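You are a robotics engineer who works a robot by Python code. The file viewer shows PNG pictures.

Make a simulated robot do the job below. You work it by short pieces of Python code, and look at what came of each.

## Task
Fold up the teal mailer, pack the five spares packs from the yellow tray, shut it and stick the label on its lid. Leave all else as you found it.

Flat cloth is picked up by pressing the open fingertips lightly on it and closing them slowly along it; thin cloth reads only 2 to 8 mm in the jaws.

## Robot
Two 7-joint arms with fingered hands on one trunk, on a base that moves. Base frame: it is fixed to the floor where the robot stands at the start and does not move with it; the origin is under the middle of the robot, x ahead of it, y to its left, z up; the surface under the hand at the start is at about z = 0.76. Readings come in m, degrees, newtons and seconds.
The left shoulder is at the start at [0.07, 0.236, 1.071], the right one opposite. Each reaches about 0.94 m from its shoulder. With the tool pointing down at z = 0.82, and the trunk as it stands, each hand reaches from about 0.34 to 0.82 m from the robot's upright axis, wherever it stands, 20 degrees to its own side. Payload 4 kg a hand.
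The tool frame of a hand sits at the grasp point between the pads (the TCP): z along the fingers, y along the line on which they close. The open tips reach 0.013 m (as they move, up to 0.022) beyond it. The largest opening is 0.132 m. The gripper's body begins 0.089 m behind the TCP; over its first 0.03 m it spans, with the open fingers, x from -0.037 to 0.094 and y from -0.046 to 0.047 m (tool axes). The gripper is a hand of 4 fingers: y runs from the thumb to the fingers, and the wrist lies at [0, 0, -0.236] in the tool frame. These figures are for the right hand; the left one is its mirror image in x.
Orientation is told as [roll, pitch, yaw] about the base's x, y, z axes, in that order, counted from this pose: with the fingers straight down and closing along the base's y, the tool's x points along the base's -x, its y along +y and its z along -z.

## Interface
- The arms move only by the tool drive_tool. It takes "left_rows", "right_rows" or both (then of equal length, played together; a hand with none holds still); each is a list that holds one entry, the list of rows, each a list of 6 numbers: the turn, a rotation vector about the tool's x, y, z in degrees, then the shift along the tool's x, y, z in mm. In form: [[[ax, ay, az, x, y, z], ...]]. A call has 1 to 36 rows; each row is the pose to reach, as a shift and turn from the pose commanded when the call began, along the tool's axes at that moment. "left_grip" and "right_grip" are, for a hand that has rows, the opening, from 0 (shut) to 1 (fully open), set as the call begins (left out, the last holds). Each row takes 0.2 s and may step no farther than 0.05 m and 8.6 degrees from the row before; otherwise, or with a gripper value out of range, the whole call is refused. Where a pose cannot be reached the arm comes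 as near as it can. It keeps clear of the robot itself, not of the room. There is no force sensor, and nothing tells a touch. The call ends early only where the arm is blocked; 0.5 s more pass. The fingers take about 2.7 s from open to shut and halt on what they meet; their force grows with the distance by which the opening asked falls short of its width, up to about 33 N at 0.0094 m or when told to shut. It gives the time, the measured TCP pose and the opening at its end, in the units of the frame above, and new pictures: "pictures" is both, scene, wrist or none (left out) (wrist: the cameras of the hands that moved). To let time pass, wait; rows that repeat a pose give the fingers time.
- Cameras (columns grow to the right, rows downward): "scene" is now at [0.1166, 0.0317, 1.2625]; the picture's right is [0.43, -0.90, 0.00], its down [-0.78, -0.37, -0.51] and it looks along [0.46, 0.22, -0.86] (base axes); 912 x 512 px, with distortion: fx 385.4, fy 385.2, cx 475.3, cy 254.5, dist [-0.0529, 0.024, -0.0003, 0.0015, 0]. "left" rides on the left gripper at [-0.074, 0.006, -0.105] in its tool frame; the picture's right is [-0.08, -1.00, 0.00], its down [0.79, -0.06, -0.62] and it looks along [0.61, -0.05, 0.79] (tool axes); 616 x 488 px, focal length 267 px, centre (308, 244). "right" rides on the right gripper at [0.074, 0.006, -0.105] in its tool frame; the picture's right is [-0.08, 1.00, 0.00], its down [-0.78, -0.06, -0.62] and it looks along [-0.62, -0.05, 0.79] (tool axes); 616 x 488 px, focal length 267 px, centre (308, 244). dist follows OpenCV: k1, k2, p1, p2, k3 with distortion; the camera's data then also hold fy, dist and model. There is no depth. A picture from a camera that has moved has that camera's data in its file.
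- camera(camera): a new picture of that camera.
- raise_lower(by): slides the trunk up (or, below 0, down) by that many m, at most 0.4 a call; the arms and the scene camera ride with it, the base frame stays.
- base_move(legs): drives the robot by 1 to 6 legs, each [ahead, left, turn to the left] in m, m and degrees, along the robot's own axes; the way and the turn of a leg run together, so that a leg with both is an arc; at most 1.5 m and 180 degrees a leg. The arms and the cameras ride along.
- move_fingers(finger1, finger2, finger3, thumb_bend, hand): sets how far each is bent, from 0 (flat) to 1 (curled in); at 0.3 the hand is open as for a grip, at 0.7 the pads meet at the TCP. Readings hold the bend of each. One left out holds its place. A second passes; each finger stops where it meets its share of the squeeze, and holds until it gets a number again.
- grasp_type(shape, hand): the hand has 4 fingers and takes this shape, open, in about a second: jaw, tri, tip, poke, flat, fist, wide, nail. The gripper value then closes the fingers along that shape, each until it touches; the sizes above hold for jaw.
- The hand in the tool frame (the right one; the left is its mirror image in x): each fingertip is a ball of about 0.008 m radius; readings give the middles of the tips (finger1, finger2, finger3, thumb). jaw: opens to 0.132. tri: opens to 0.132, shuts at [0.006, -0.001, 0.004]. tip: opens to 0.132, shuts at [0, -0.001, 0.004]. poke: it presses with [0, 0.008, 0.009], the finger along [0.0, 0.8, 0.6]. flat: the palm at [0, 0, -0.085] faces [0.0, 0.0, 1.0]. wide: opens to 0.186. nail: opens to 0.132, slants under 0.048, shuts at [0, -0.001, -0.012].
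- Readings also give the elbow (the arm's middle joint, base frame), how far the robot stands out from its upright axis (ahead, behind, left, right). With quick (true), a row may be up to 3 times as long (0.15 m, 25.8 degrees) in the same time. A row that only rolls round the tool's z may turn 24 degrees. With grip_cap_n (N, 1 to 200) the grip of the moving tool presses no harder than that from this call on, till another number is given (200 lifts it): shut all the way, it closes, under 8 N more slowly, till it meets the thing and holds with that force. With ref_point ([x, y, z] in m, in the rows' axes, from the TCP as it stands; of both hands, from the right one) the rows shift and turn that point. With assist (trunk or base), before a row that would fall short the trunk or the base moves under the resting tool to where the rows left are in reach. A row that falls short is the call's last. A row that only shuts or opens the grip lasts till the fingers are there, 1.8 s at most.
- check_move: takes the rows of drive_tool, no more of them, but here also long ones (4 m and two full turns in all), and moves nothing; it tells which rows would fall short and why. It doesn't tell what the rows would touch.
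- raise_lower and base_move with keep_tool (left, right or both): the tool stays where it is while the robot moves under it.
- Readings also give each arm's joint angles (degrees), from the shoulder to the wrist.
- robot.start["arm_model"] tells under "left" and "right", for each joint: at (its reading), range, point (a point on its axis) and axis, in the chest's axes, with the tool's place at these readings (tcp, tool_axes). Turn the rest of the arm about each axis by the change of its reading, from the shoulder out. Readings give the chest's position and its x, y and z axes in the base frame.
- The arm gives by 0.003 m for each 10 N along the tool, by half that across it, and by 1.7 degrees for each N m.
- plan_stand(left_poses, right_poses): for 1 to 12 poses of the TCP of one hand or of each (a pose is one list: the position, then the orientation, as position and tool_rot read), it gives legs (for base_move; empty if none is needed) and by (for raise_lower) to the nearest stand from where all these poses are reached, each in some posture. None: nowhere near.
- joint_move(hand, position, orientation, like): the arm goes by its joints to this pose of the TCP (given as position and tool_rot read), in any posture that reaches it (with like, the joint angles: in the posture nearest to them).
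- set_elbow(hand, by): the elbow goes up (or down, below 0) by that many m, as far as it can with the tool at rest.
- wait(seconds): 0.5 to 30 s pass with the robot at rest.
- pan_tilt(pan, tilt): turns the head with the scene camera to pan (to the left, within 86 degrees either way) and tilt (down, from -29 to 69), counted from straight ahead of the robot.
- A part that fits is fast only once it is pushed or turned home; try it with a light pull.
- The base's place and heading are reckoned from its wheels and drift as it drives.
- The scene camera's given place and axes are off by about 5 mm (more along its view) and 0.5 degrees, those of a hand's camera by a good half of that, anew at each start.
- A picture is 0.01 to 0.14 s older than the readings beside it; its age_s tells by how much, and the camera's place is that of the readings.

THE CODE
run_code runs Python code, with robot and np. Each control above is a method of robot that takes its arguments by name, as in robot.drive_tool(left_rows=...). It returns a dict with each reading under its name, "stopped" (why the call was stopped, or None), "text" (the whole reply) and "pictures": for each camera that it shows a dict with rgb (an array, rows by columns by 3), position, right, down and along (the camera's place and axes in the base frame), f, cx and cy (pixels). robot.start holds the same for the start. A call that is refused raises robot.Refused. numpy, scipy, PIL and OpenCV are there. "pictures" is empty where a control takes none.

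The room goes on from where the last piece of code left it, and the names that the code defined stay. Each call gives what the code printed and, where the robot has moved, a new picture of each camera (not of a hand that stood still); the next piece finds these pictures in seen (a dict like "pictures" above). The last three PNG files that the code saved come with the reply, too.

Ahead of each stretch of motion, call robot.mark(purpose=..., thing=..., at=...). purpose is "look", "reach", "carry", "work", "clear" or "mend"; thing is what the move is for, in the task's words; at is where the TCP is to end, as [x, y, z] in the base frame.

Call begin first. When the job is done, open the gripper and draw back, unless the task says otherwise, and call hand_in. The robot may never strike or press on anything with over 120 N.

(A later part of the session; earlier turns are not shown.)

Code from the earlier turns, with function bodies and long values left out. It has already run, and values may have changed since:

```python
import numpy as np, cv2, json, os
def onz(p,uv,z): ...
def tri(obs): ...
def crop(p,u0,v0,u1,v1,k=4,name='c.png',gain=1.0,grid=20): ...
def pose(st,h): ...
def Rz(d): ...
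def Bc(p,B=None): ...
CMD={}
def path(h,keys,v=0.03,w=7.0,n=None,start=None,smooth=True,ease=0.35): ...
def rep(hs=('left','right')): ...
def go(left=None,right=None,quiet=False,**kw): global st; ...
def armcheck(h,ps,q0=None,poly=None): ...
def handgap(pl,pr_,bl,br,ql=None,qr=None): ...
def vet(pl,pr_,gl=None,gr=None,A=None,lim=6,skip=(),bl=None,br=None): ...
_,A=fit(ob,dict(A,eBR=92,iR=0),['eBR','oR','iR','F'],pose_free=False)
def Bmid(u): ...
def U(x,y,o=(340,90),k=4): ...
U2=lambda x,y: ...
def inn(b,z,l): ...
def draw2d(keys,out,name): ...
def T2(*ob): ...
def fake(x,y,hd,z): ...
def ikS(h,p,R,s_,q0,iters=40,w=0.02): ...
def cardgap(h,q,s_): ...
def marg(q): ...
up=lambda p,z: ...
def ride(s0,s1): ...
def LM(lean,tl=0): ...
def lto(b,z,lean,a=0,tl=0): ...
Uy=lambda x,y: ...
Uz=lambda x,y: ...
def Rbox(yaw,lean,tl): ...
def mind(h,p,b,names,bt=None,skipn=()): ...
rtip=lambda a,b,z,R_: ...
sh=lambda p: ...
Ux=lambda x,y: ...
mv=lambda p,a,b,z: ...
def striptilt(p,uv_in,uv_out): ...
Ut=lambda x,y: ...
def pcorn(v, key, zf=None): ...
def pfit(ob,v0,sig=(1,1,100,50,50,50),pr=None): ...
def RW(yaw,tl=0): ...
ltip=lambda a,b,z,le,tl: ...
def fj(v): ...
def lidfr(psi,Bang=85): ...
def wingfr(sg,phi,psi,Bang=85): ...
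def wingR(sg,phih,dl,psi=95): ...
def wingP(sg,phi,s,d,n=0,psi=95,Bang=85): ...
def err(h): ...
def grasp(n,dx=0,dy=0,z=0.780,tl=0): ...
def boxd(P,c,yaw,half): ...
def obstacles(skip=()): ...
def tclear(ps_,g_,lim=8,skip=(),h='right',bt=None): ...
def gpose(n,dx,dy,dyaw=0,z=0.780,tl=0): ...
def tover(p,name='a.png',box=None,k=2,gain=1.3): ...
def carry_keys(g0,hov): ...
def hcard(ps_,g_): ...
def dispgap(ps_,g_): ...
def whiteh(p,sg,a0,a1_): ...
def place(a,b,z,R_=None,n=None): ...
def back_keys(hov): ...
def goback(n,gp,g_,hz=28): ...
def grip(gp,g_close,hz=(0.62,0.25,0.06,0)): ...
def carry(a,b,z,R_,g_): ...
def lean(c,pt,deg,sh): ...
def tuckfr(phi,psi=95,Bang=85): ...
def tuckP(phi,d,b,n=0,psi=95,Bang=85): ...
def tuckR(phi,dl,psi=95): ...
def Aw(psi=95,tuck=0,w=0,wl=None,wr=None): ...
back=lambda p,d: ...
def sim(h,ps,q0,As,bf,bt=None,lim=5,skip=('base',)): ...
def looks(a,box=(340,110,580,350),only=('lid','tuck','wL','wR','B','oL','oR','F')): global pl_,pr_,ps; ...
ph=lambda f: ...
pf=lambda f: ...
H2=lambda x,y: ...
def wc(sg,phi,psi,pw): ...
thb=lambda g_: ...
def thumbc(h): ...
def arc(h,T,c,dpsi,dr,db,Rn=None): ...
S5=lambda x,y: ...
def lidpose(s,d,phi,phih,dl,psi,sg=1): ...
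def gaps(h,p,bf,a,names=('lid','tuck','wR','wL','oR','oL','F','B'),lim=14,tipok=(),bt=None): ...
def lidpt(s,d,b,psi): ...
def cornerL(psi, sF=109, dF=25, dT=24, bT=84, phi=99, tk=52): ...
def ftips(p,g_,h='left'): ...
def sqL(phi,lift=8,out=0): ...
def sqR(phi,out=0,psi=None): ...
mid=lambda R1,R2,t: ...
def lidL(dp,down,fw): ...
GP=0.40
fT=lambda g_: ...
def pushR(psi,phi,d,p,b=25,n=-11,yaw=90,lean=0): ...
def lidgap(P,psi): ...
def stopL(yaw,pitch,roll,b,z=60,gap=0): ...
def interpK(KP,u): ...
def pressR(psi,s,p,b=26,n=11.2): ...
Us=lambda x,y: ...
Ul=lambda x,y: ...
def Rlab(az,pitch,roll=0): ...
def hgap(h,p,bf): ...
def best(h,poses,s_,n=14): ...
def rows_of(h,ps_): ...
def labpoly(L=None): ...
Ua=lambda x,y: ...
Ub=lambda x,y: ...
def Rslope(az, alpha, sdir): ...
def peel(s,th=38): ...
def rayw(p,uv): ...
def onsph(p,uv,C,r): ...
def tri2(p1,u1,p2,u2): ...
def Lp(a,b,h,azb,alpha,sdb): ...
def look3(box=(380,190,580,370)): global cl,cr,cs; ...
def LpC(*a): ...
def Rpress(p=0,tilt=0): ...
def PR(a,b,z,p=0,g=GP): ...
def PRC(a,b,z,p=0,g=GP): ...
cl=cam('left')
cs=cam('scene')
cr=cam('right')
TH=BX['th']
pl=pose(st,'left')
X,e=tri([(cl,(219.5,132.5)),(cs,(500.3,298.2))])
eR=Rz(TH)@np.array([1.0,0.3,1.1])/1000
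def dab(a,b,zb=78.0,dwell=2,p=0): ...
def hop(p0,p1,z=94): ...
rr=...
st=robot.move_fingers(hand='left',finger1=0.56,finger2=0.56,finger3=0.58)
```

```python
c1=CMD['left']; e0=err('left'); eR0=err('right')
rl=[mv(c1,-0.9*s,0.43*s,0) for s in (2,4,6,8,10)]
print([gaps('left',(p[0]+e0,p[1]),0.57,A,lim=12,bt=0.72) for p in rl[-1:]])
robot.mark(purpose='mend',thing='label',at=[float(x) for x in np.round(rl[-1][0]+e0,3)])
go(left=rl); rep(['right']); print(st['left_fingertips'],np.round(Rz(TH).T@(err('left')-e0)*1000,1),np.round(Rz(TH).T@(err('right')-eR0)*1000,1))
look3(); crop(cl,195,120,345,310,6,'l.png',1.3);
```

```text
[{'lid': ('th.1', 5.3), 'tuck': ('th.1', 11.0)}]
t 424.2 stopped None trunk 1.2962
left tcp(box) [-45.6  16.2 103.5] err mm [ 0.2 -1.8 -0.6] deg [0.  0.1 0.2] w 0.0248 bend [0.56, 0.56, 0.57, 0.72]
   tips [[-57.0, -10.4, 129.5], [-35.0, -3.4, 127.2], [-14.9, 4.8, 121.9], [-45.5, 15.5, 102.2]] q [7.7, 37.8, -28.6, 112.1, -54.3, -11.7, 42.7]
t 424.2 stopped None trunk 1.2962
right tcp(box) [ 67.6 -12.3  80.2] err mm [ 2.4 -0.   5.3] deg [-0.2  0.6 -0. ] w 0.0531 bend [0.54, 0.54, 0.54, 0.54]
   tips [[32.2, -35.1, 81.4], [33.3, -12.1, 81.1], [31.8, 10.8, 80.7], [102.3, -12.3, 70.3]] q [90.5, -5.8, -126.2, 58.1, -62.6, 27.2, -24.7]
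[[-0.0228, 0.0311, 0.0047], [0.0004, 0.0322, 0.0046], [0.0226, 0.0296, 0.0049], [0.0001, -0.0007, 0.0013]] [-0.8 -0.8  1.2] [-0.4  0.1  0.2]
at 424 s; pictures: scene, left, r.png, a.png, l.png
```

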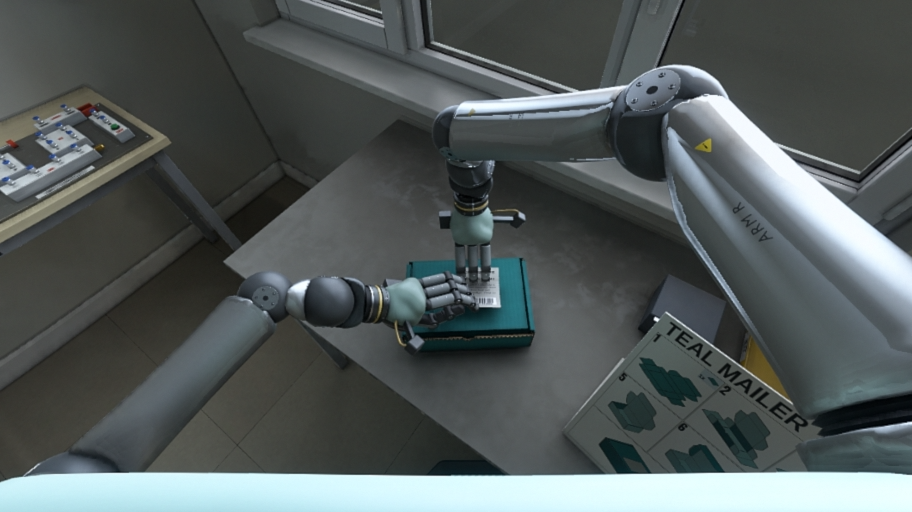

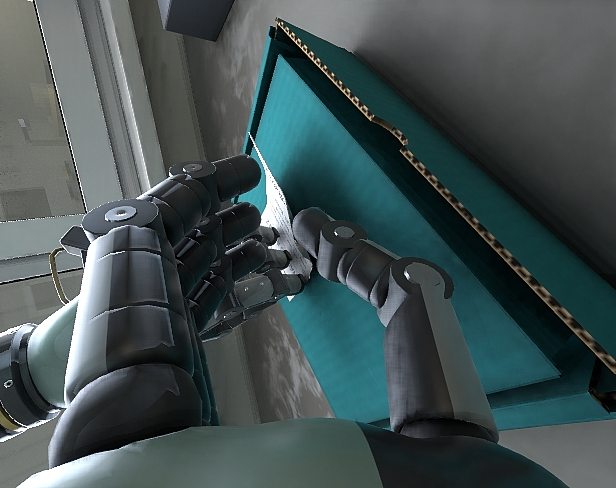

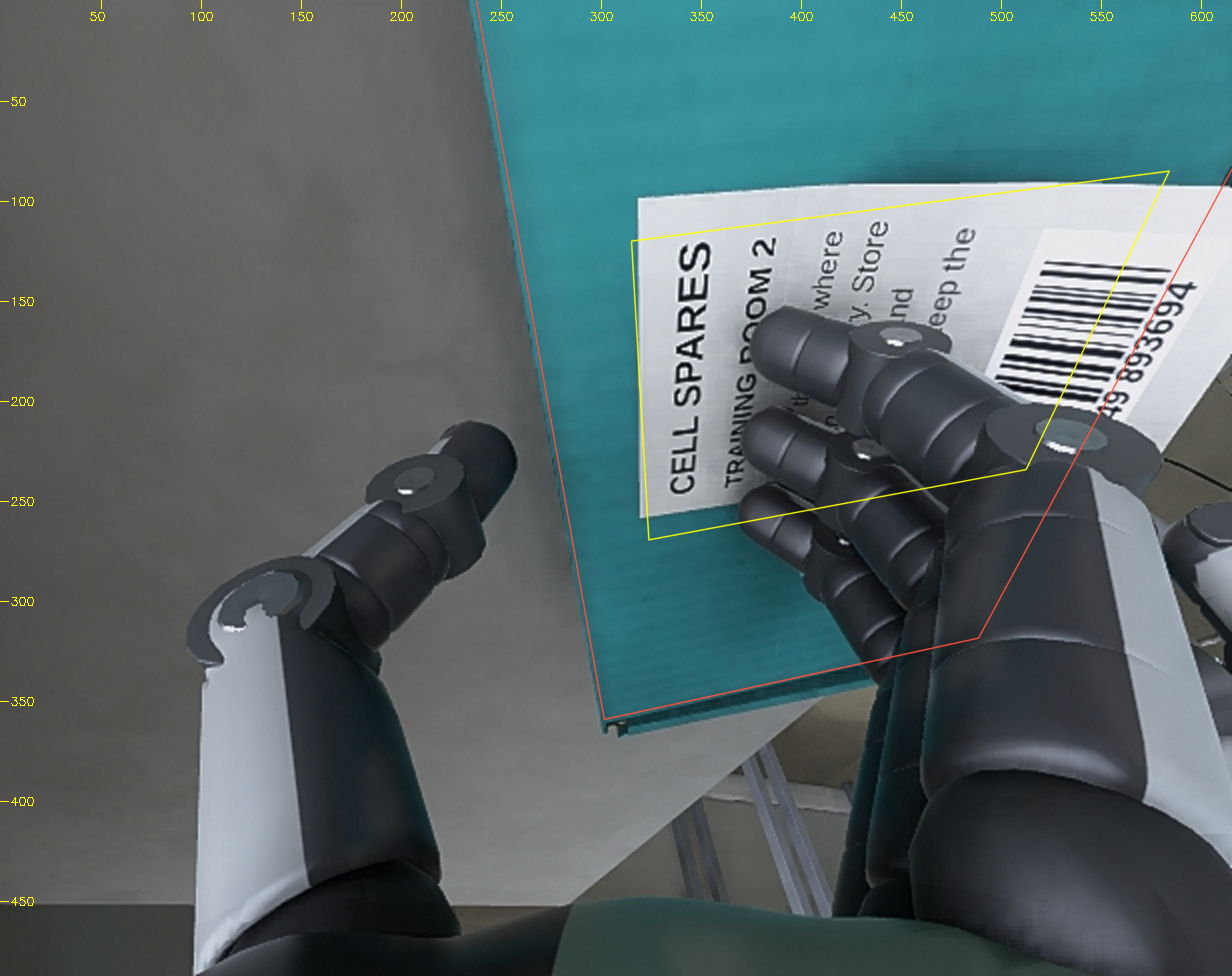

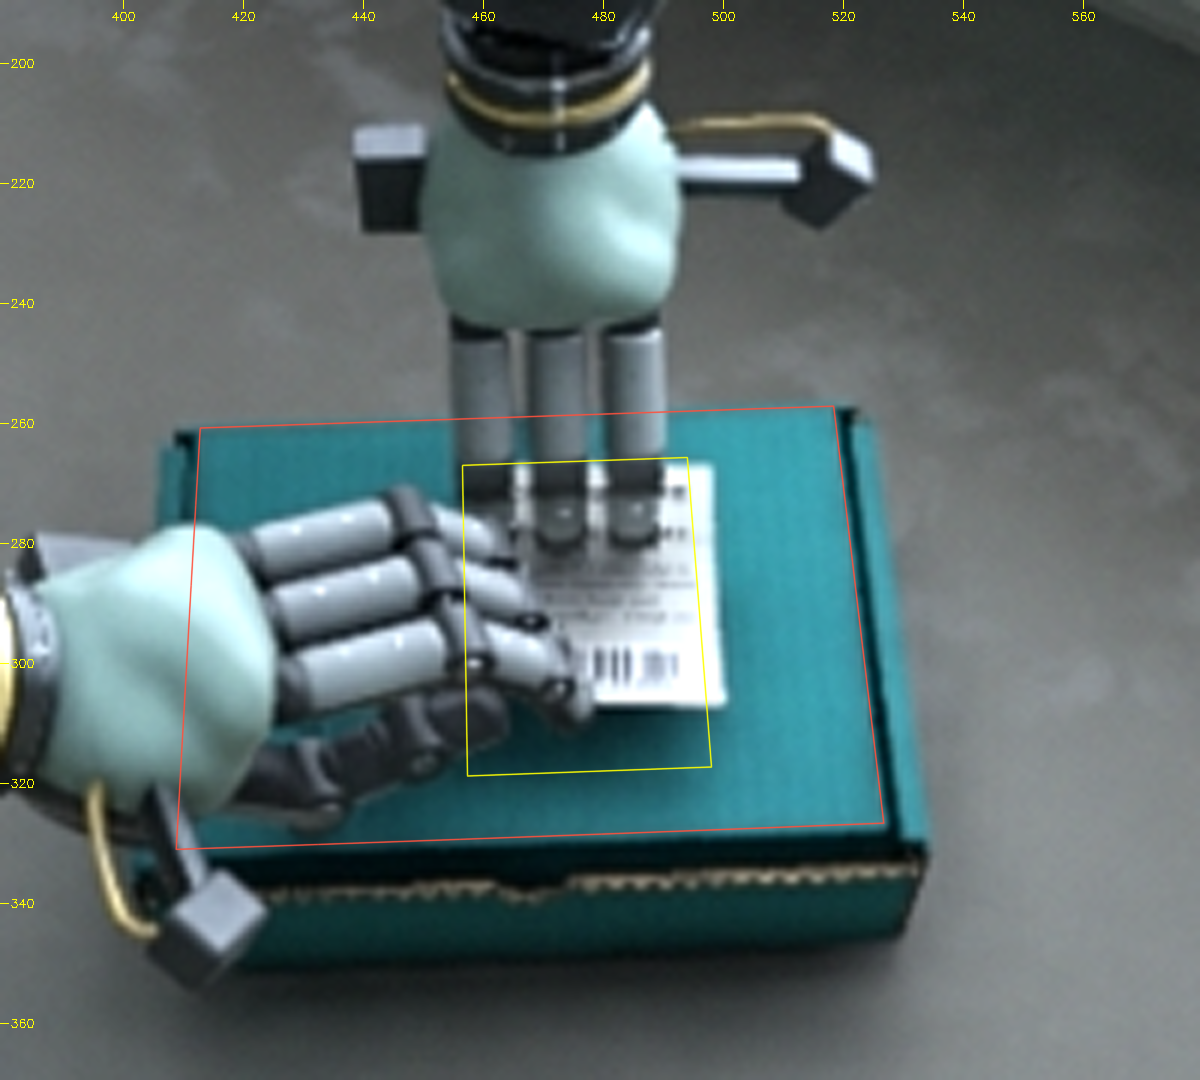

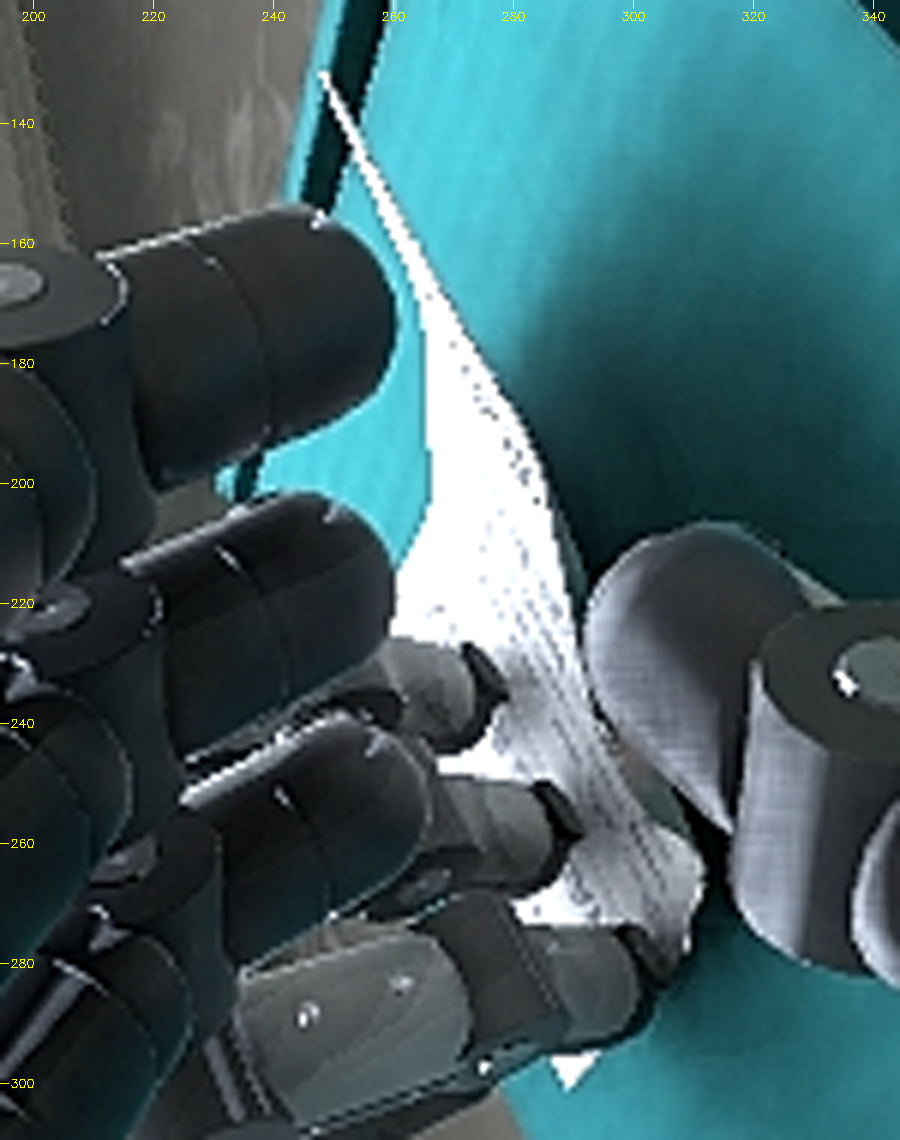

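```python
c1=CMD['left']; e0=err('left'); eR0=err('right')
rl=[mv(c1,-0.9*s,0.43*s,0) for s in (2.5,5,7.5,10)]
print([gaps('left',(p[0]+e0,p[1]),0.57,A,lim=12,bt=0.72) for p in rl[-1:]])
robot.mark(purpose='mend',thing='label',at=[float(x) for x in np.round(rl[-1][0]+e0,3)])
go(left=rl); rep(['right']); print(st['left_fingertips'],np.round(Rz(TH).T@(err('left')-e0)*1000,1),np.round(Rz(TH).T@(err('right')-eR0)*1000,1))
look3(); crop(cl,195,120,345,310,6,'l.png',1.3);
```

```text
[{'lid': ('th.1', 6.7), 'tuck': ('th.1', 8.9), 'F': ('th.0', 11.4)}]
t 425.2 stopped None trunk 1.2962
left tcp(box) [-54.5  20.6 103.8] err mm [ 0.3 -1.7 -0.3] deg [0.1 0.  0.2] w 0.0248 bend [0.56, 0.56, 0.57, 0.72]
   tips [[-66.0, -5.9, 129.7], [-43.9, 1.1, 127.5], [-23.8, 9.3, 122.2], [-54.4, 20.0, 102.5]] q [6.1, 38.8, -28.0, 113.4, -53.8, -11.4, 42.6]
t 425.2 stopped None trunk 1.2962
right tcp(box) [ 67.6 -12.3  80.3] err mm [ 2.4 -0.   5.4] deg [-0.2  0.6 -0. ] w 0.0526 bend [0.54, 0.54, 0.54, 0.54]
   tips [[33.3, -34.8, 81.0], [33.3, -12.1, 81.2], [31.8, 10.8, 80.8], [102.3, -12.3, 70.4]] q [90.5, -5.9, -126.2, 58.1, -62.7, 27.3, -24.7]
[[-0.0228, 0.0311, 0.0047], [0.0004, 0.0322, 0.0046], [0.0226, 0.0296, 0.0049], [0.0001, -0.0007, 0.0013]] [0.1 0.1 0.3] [0.  0.  0.1]
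at 425 s; pictures: scene, left, r.png, a.png, l.png
```

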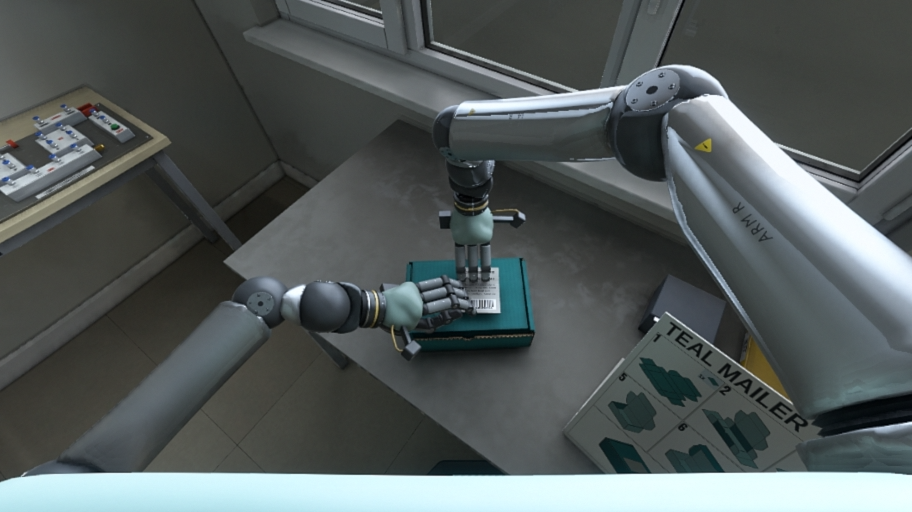

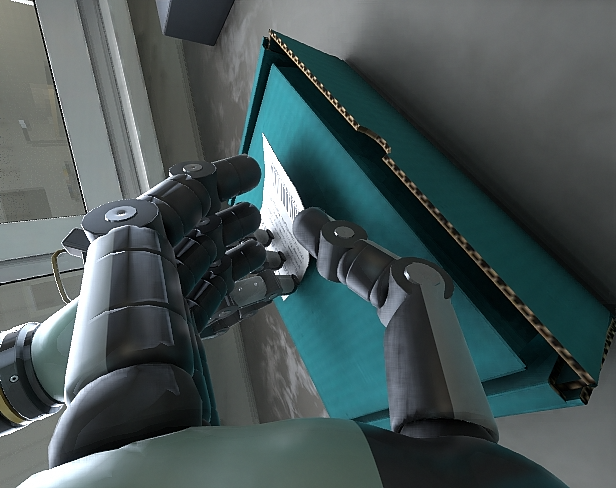

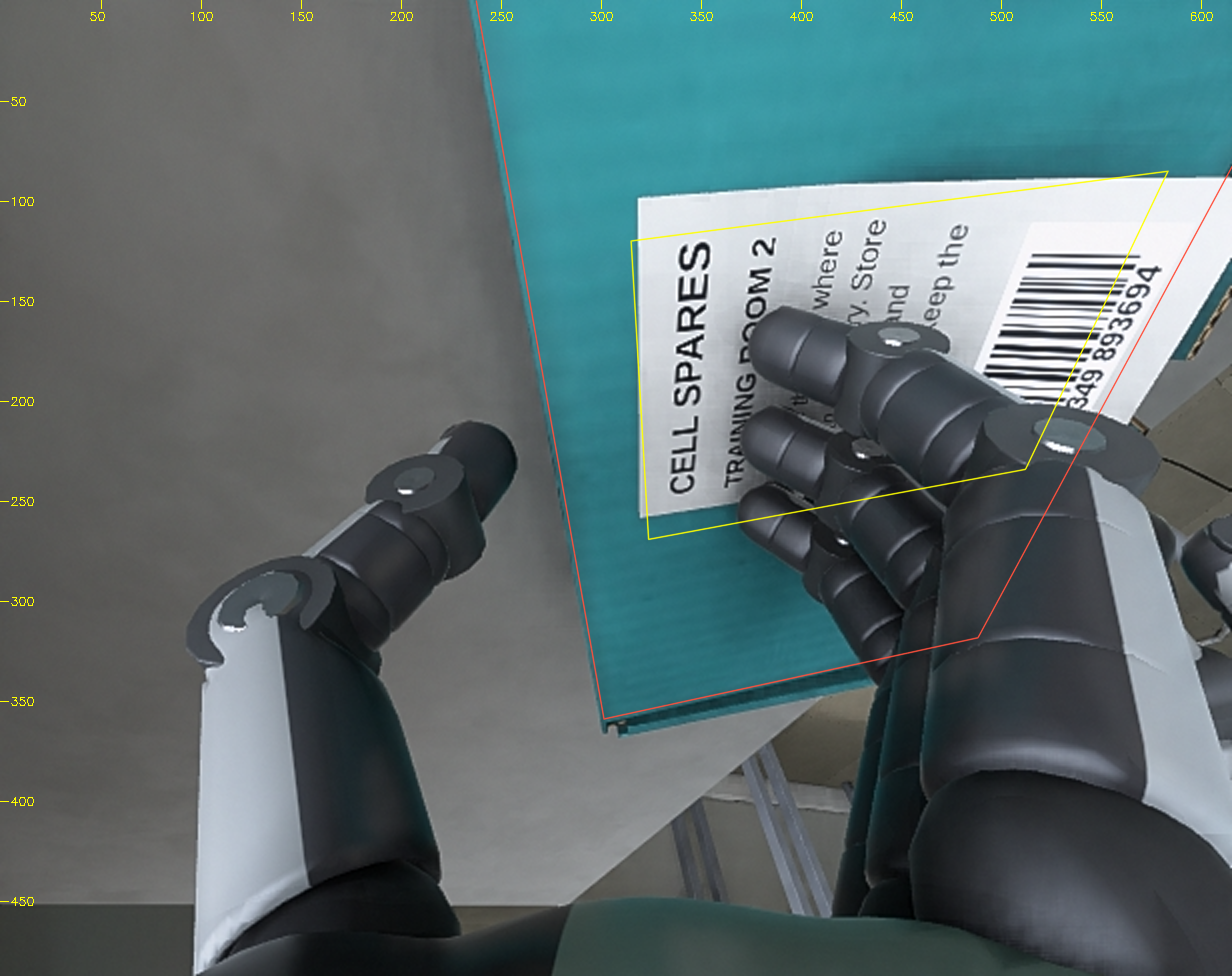

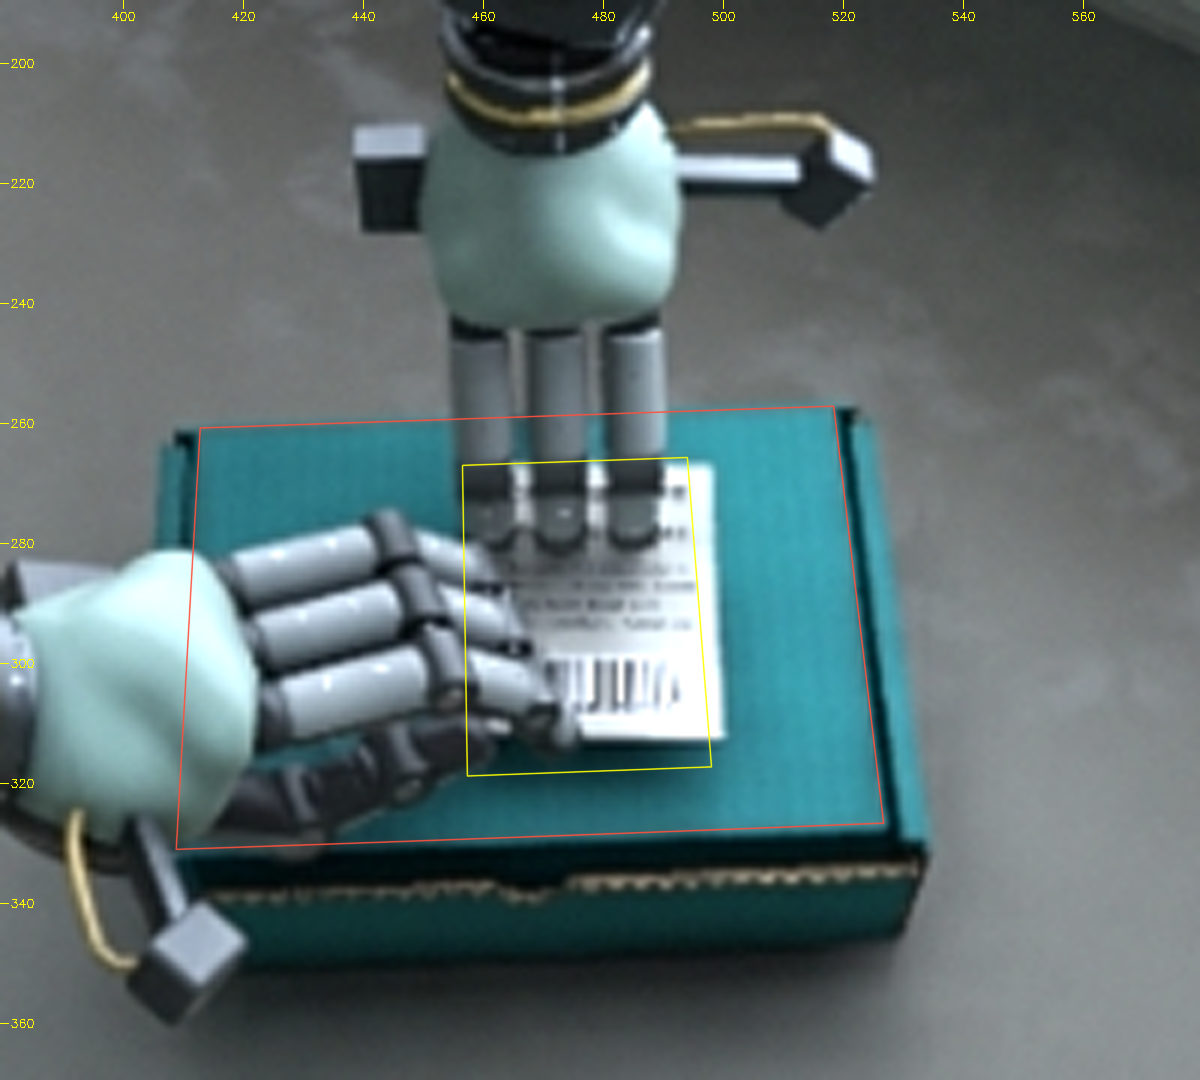

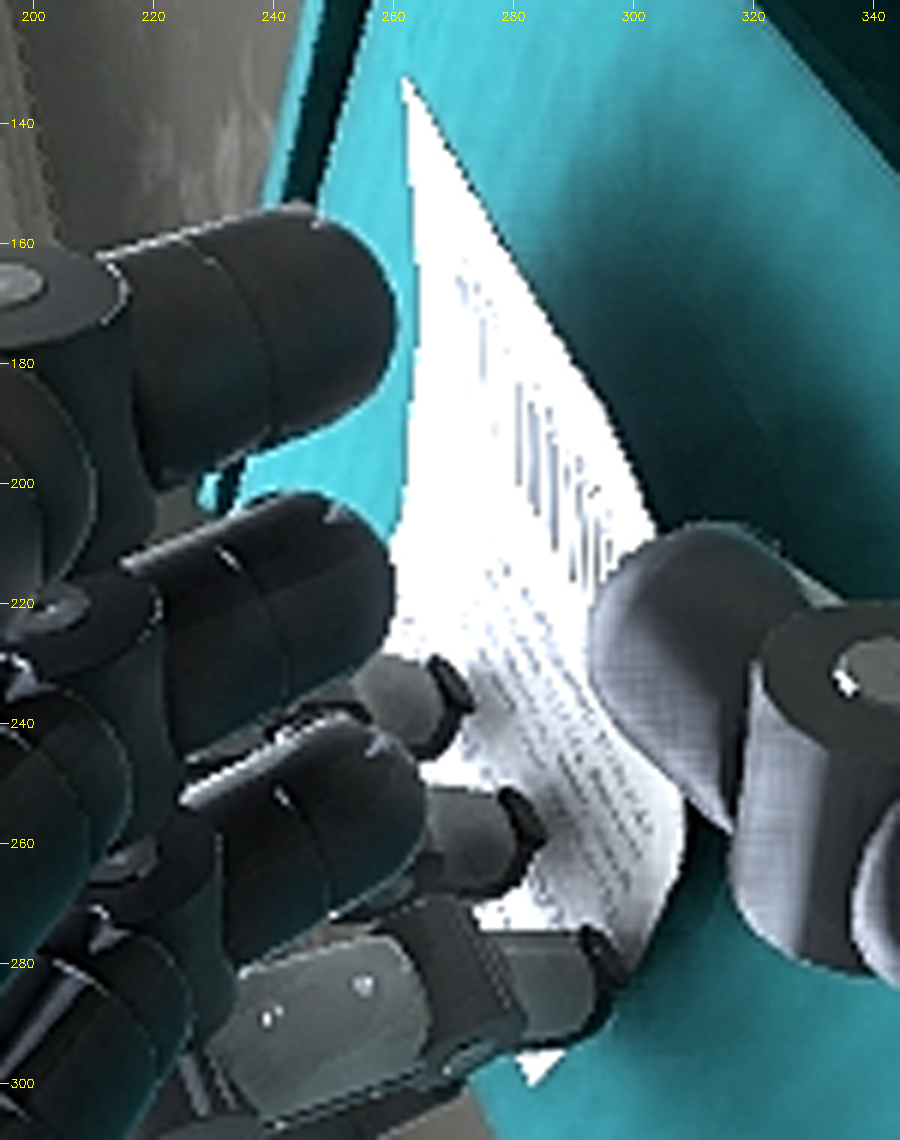

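```python
c1=CMD['left']; e0=err('left'); eR0=err('right')
rl=[mv(c1,-0.78*s,0.5*s,0.38*s) for s in (3,7,12,17)]
print([gaps('left',(p[0]+e0,p[1]),0.57,A,lim=12,bt=0.72) for p in rl])
robot.mark(purpose='clear',thing='label',at=[float(x) for x in np.round(rl[-1][0]+e0,3)])
go(left=rl); rep(['right']); print(np.round(Rz(TH).T@(err('left')-e0)*1000,1),np.round(Rz(TH).T@(err('right')-eR0)*1000,1))
look3(); crop(cl,195,120,345,310,6,'l.png',1.3);
```

```text
[{'lid': ('th.1', 8.1), 'tuck': ('th.1', 9.7), 'F': ('th.0', 11.8)}, {'lid': ('th.1', 9.7), 'tuck': ('th.1', 10.7)}, {'lid': ('th.1', 11.9)}, {}]
t 426.5 stopped None trunk 1.2962
left tcp(box) [-65.9  28.9 110.1] err mm [ 2.2 -2.  -0.5] deg [0.1 0.1 0.4] w 0.0248 bend [0.56, 0.56, 0.57, 0.72]
   tips [[-77.2, 2.2, 136.0], [-55.2, 9.3, 133.8], [-35.1, 17.6, 128.5], [-65.7, 28.2, 108.8]] q [4.0, 40.8, -26.8, 116.4, -53.5, -11.1, 43.7]
t 426.5 stopped None trunk 1.2962
right tcp(box) [ 67.7 -12.3  80.1] err mm [ 2.6 -0.   5.2] deg [-0.3  0.5 -0. ] w 0.0529 bend [0.54, 0.54, 0.55, 0.54]
   tips [[33.4, -34.8, 80.8], [31.9, -12.1, 81.6], [34.9, 11.2, 80.9], [102.5, -12.3, 70.2]] q [90.5, -5.9, -126.2, 58.1, -62.7, 27.2, -24.6]
[ 1.9 -0.3 -0.2] [ 0.1  0.  -0.2]
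at 426 s; pictures: scene, left, r.png, a.png, l.png
```

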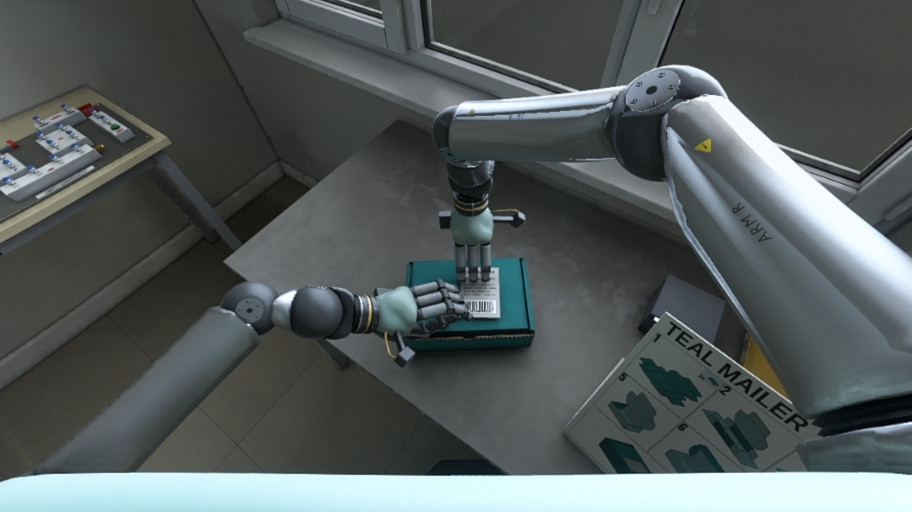

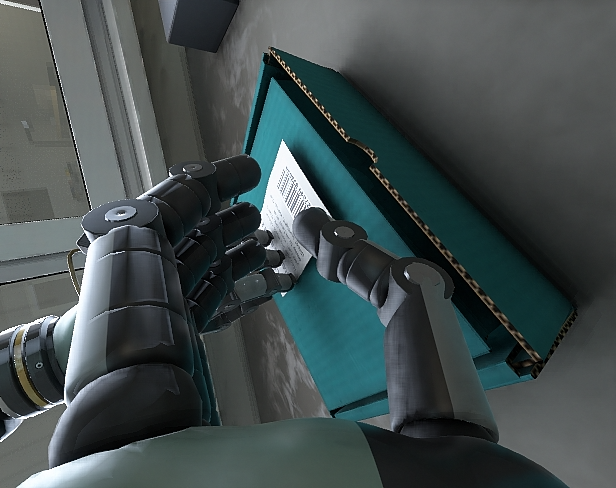

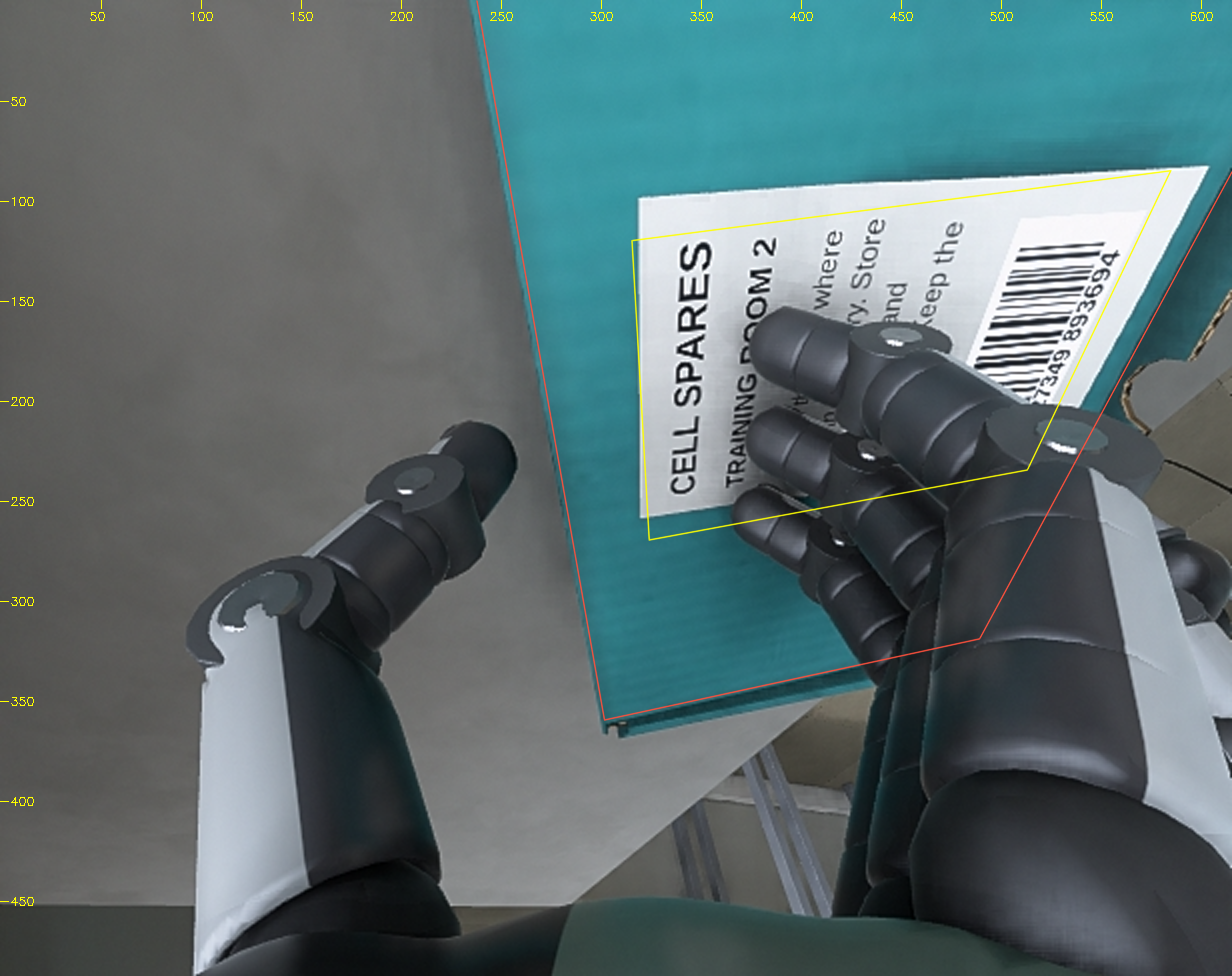

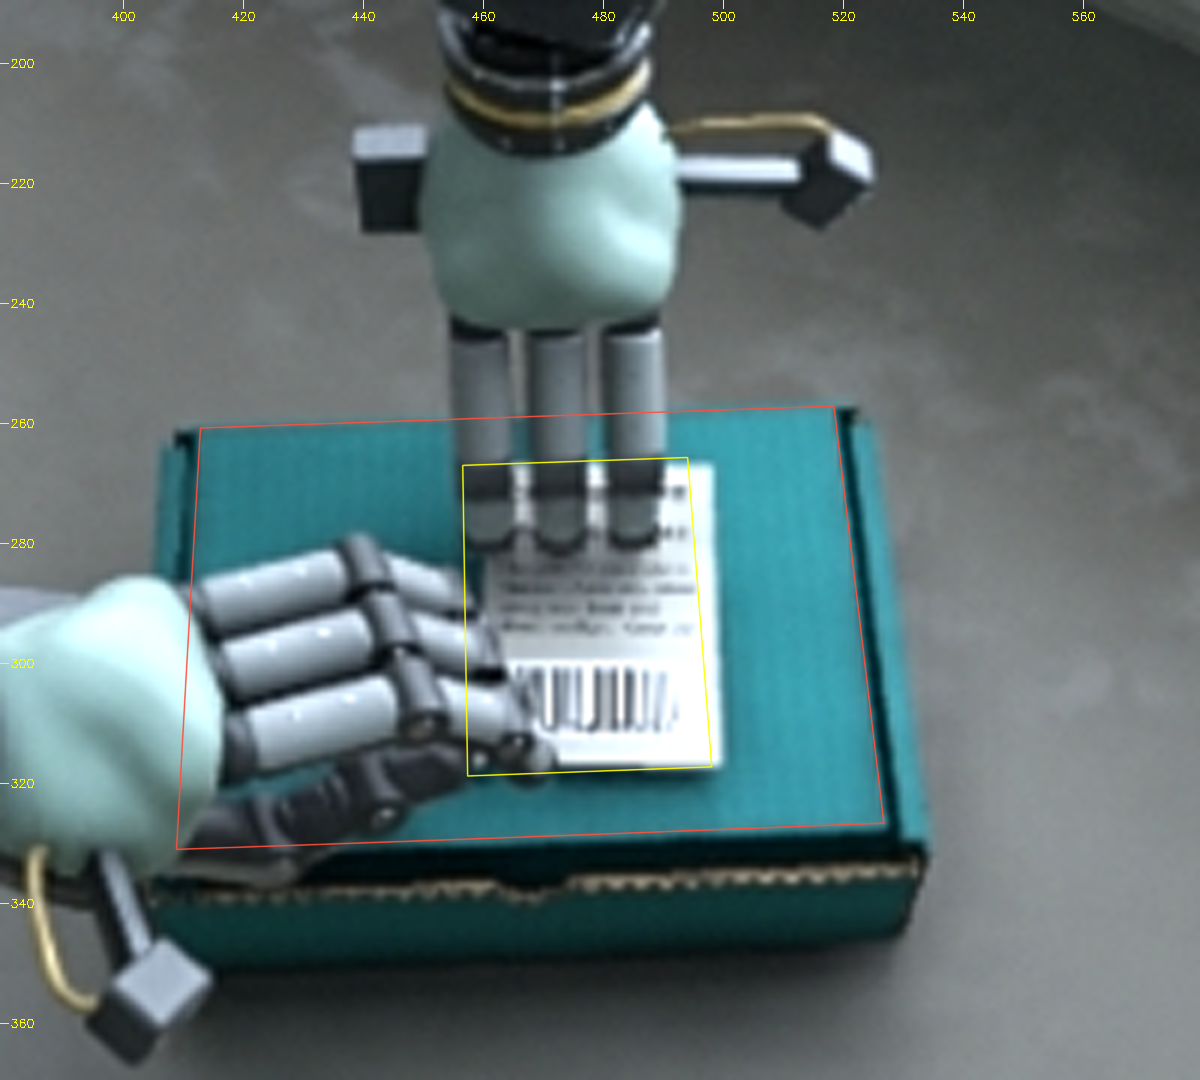

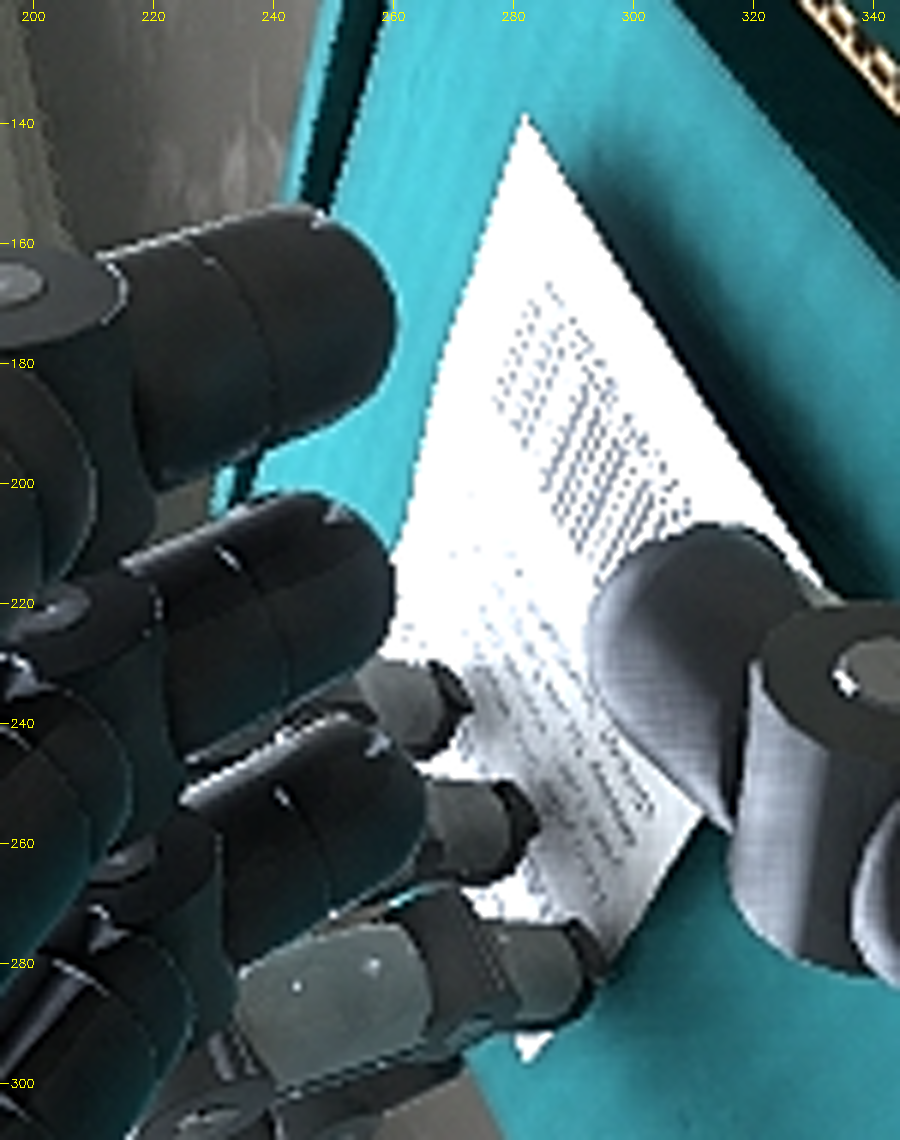

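```python
c1=CMD['left']; e0=err('left')
rl=path('left',[mv(c1,-2,18,24),mv(c1,2,75,70),mv(c1,14,135,100)],n=9,ease=0.5)
eR=Rz(TH)@np.array([1.3,0.2,1.1])/1000
rr=[CMD['right']]*2+[PRC(31,-12,86,-9),PRC(27,-12,96,-7),PRC(12,-12,100,-3),PRC(-4,-11,98,1),PRC(-10,-11,93,3)]+dab(-10,-11,77,2,3)+hop((-10,-11,3),(-12,-35,3),z=92)+dab(-12,-35,77,2,3)
rl=rl+[rl[-1]]*(len(rr)-len(rl))
GL=0.7
for i,p in enumerate(rl[:8]):
    bt=max(0.7-0.4*GL,0.72-0.031*(i+1)); print(i,gaps('left',(p[0]+e0,p[1]),min(bt,0.57),A,lim=15,bt=bt),handgap(p,rr[i],min(bt,0.57),0.54))
print(vet(rl,rr,A=A,bl=0.42,br=0.54,skip=('lid','tuck','F','oL','wL')))
```

```text
0 {} (45, 'f3.2', 'f3.0')
1 {} (53, 'f3.2', 'f3.0')
2 {} (61, 'f3.2', 'f3.0')
3 {} (68, 'f3.2', 'f3.0')
4 {} (72, 'f3.2', 'f3.0')
5 {} (70, 'f3.2', 'aux')
6 {} (68, 'f3.2', 'aux')
7 {} (75, 'f3.2', 'aux')
left err 0.000 margins [ 64.  66. 122.  19.  26. 104. 117.] end [ -2.  62.  -5. 123. -58.  11.  55.] arm-obstacle mm 421
right err 0.000 margins [ 75.  18.  21.  53.  21.  89. 148.] end [  94.    8. -122.   90.  -58.    1.  -10.] arm-obstacle mm 213
   right 0 {'B': ('th.2', 5.7)}
   right 1 {'B': ('th.2', 5.7)}
   right 2 {'B': ('th.2', 5.0)}
hand gap (43, 'f3.2', 'f3.0', 0)
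CHECK 20 20 every row is in reach
every row is in reach
at 426 s; pictures: scene
```

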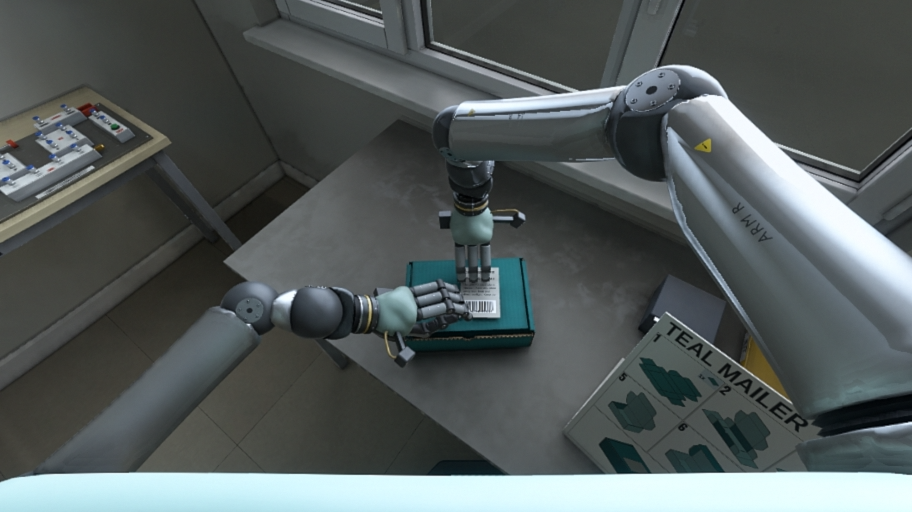

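```python
robot.mark(purpose='work',thing='label',at=[float(x) for x in np.round(PR(-12,-35,81,3)[0],3)])
go(left=rl,right=rr,left_grip=GL); print(st['right_bend'],np.round(Rz(TH).T@(err('right')-eR)*1000,1))
look3()
```

```text
t 430.9 stopped None trunk 1.2977
left tcp(box) [-52.8 163.5 211.4] err mm [ 1.3 -2.4  0.8] deg [0.1 0.  0.2] w 0.0911 bend [0.42, 0.42, 0.42, 0.43]
   tips [[-58.1, 123.9, 255.2], [-36.0, 132.6, 252.9], [-14.1, 140.0, 248.3], [-68.1, 187.6, 164.7]] q [-2.3, 61.6, -5.4, 123.4, -58.1, 10.7, 55.1]
right tcp(box) [ 22.9 -36.3  85.7] err mm [ 1.7 -1.1  3. ] deg [ 0.   0.5 -0. ] w 0.0528 bend [0.54, 0.54, 0.54, 0.54]
   tips [[-10.7, -58.7, 79.1], [-10.5, -36.2, 79.2], [-12.9, -13.4, 78.8], [59.0, -36.2, 83.3]] q [95.3, 6.9, -123.1, 90.2, -57.2, 2.5, -8.9]
[0.54, 0.54, 0.54, 0.54] [ 0.4 -1.3  1.9]
at 431 s; pictures: scene, right, left, l.png, r.png, a.png
```

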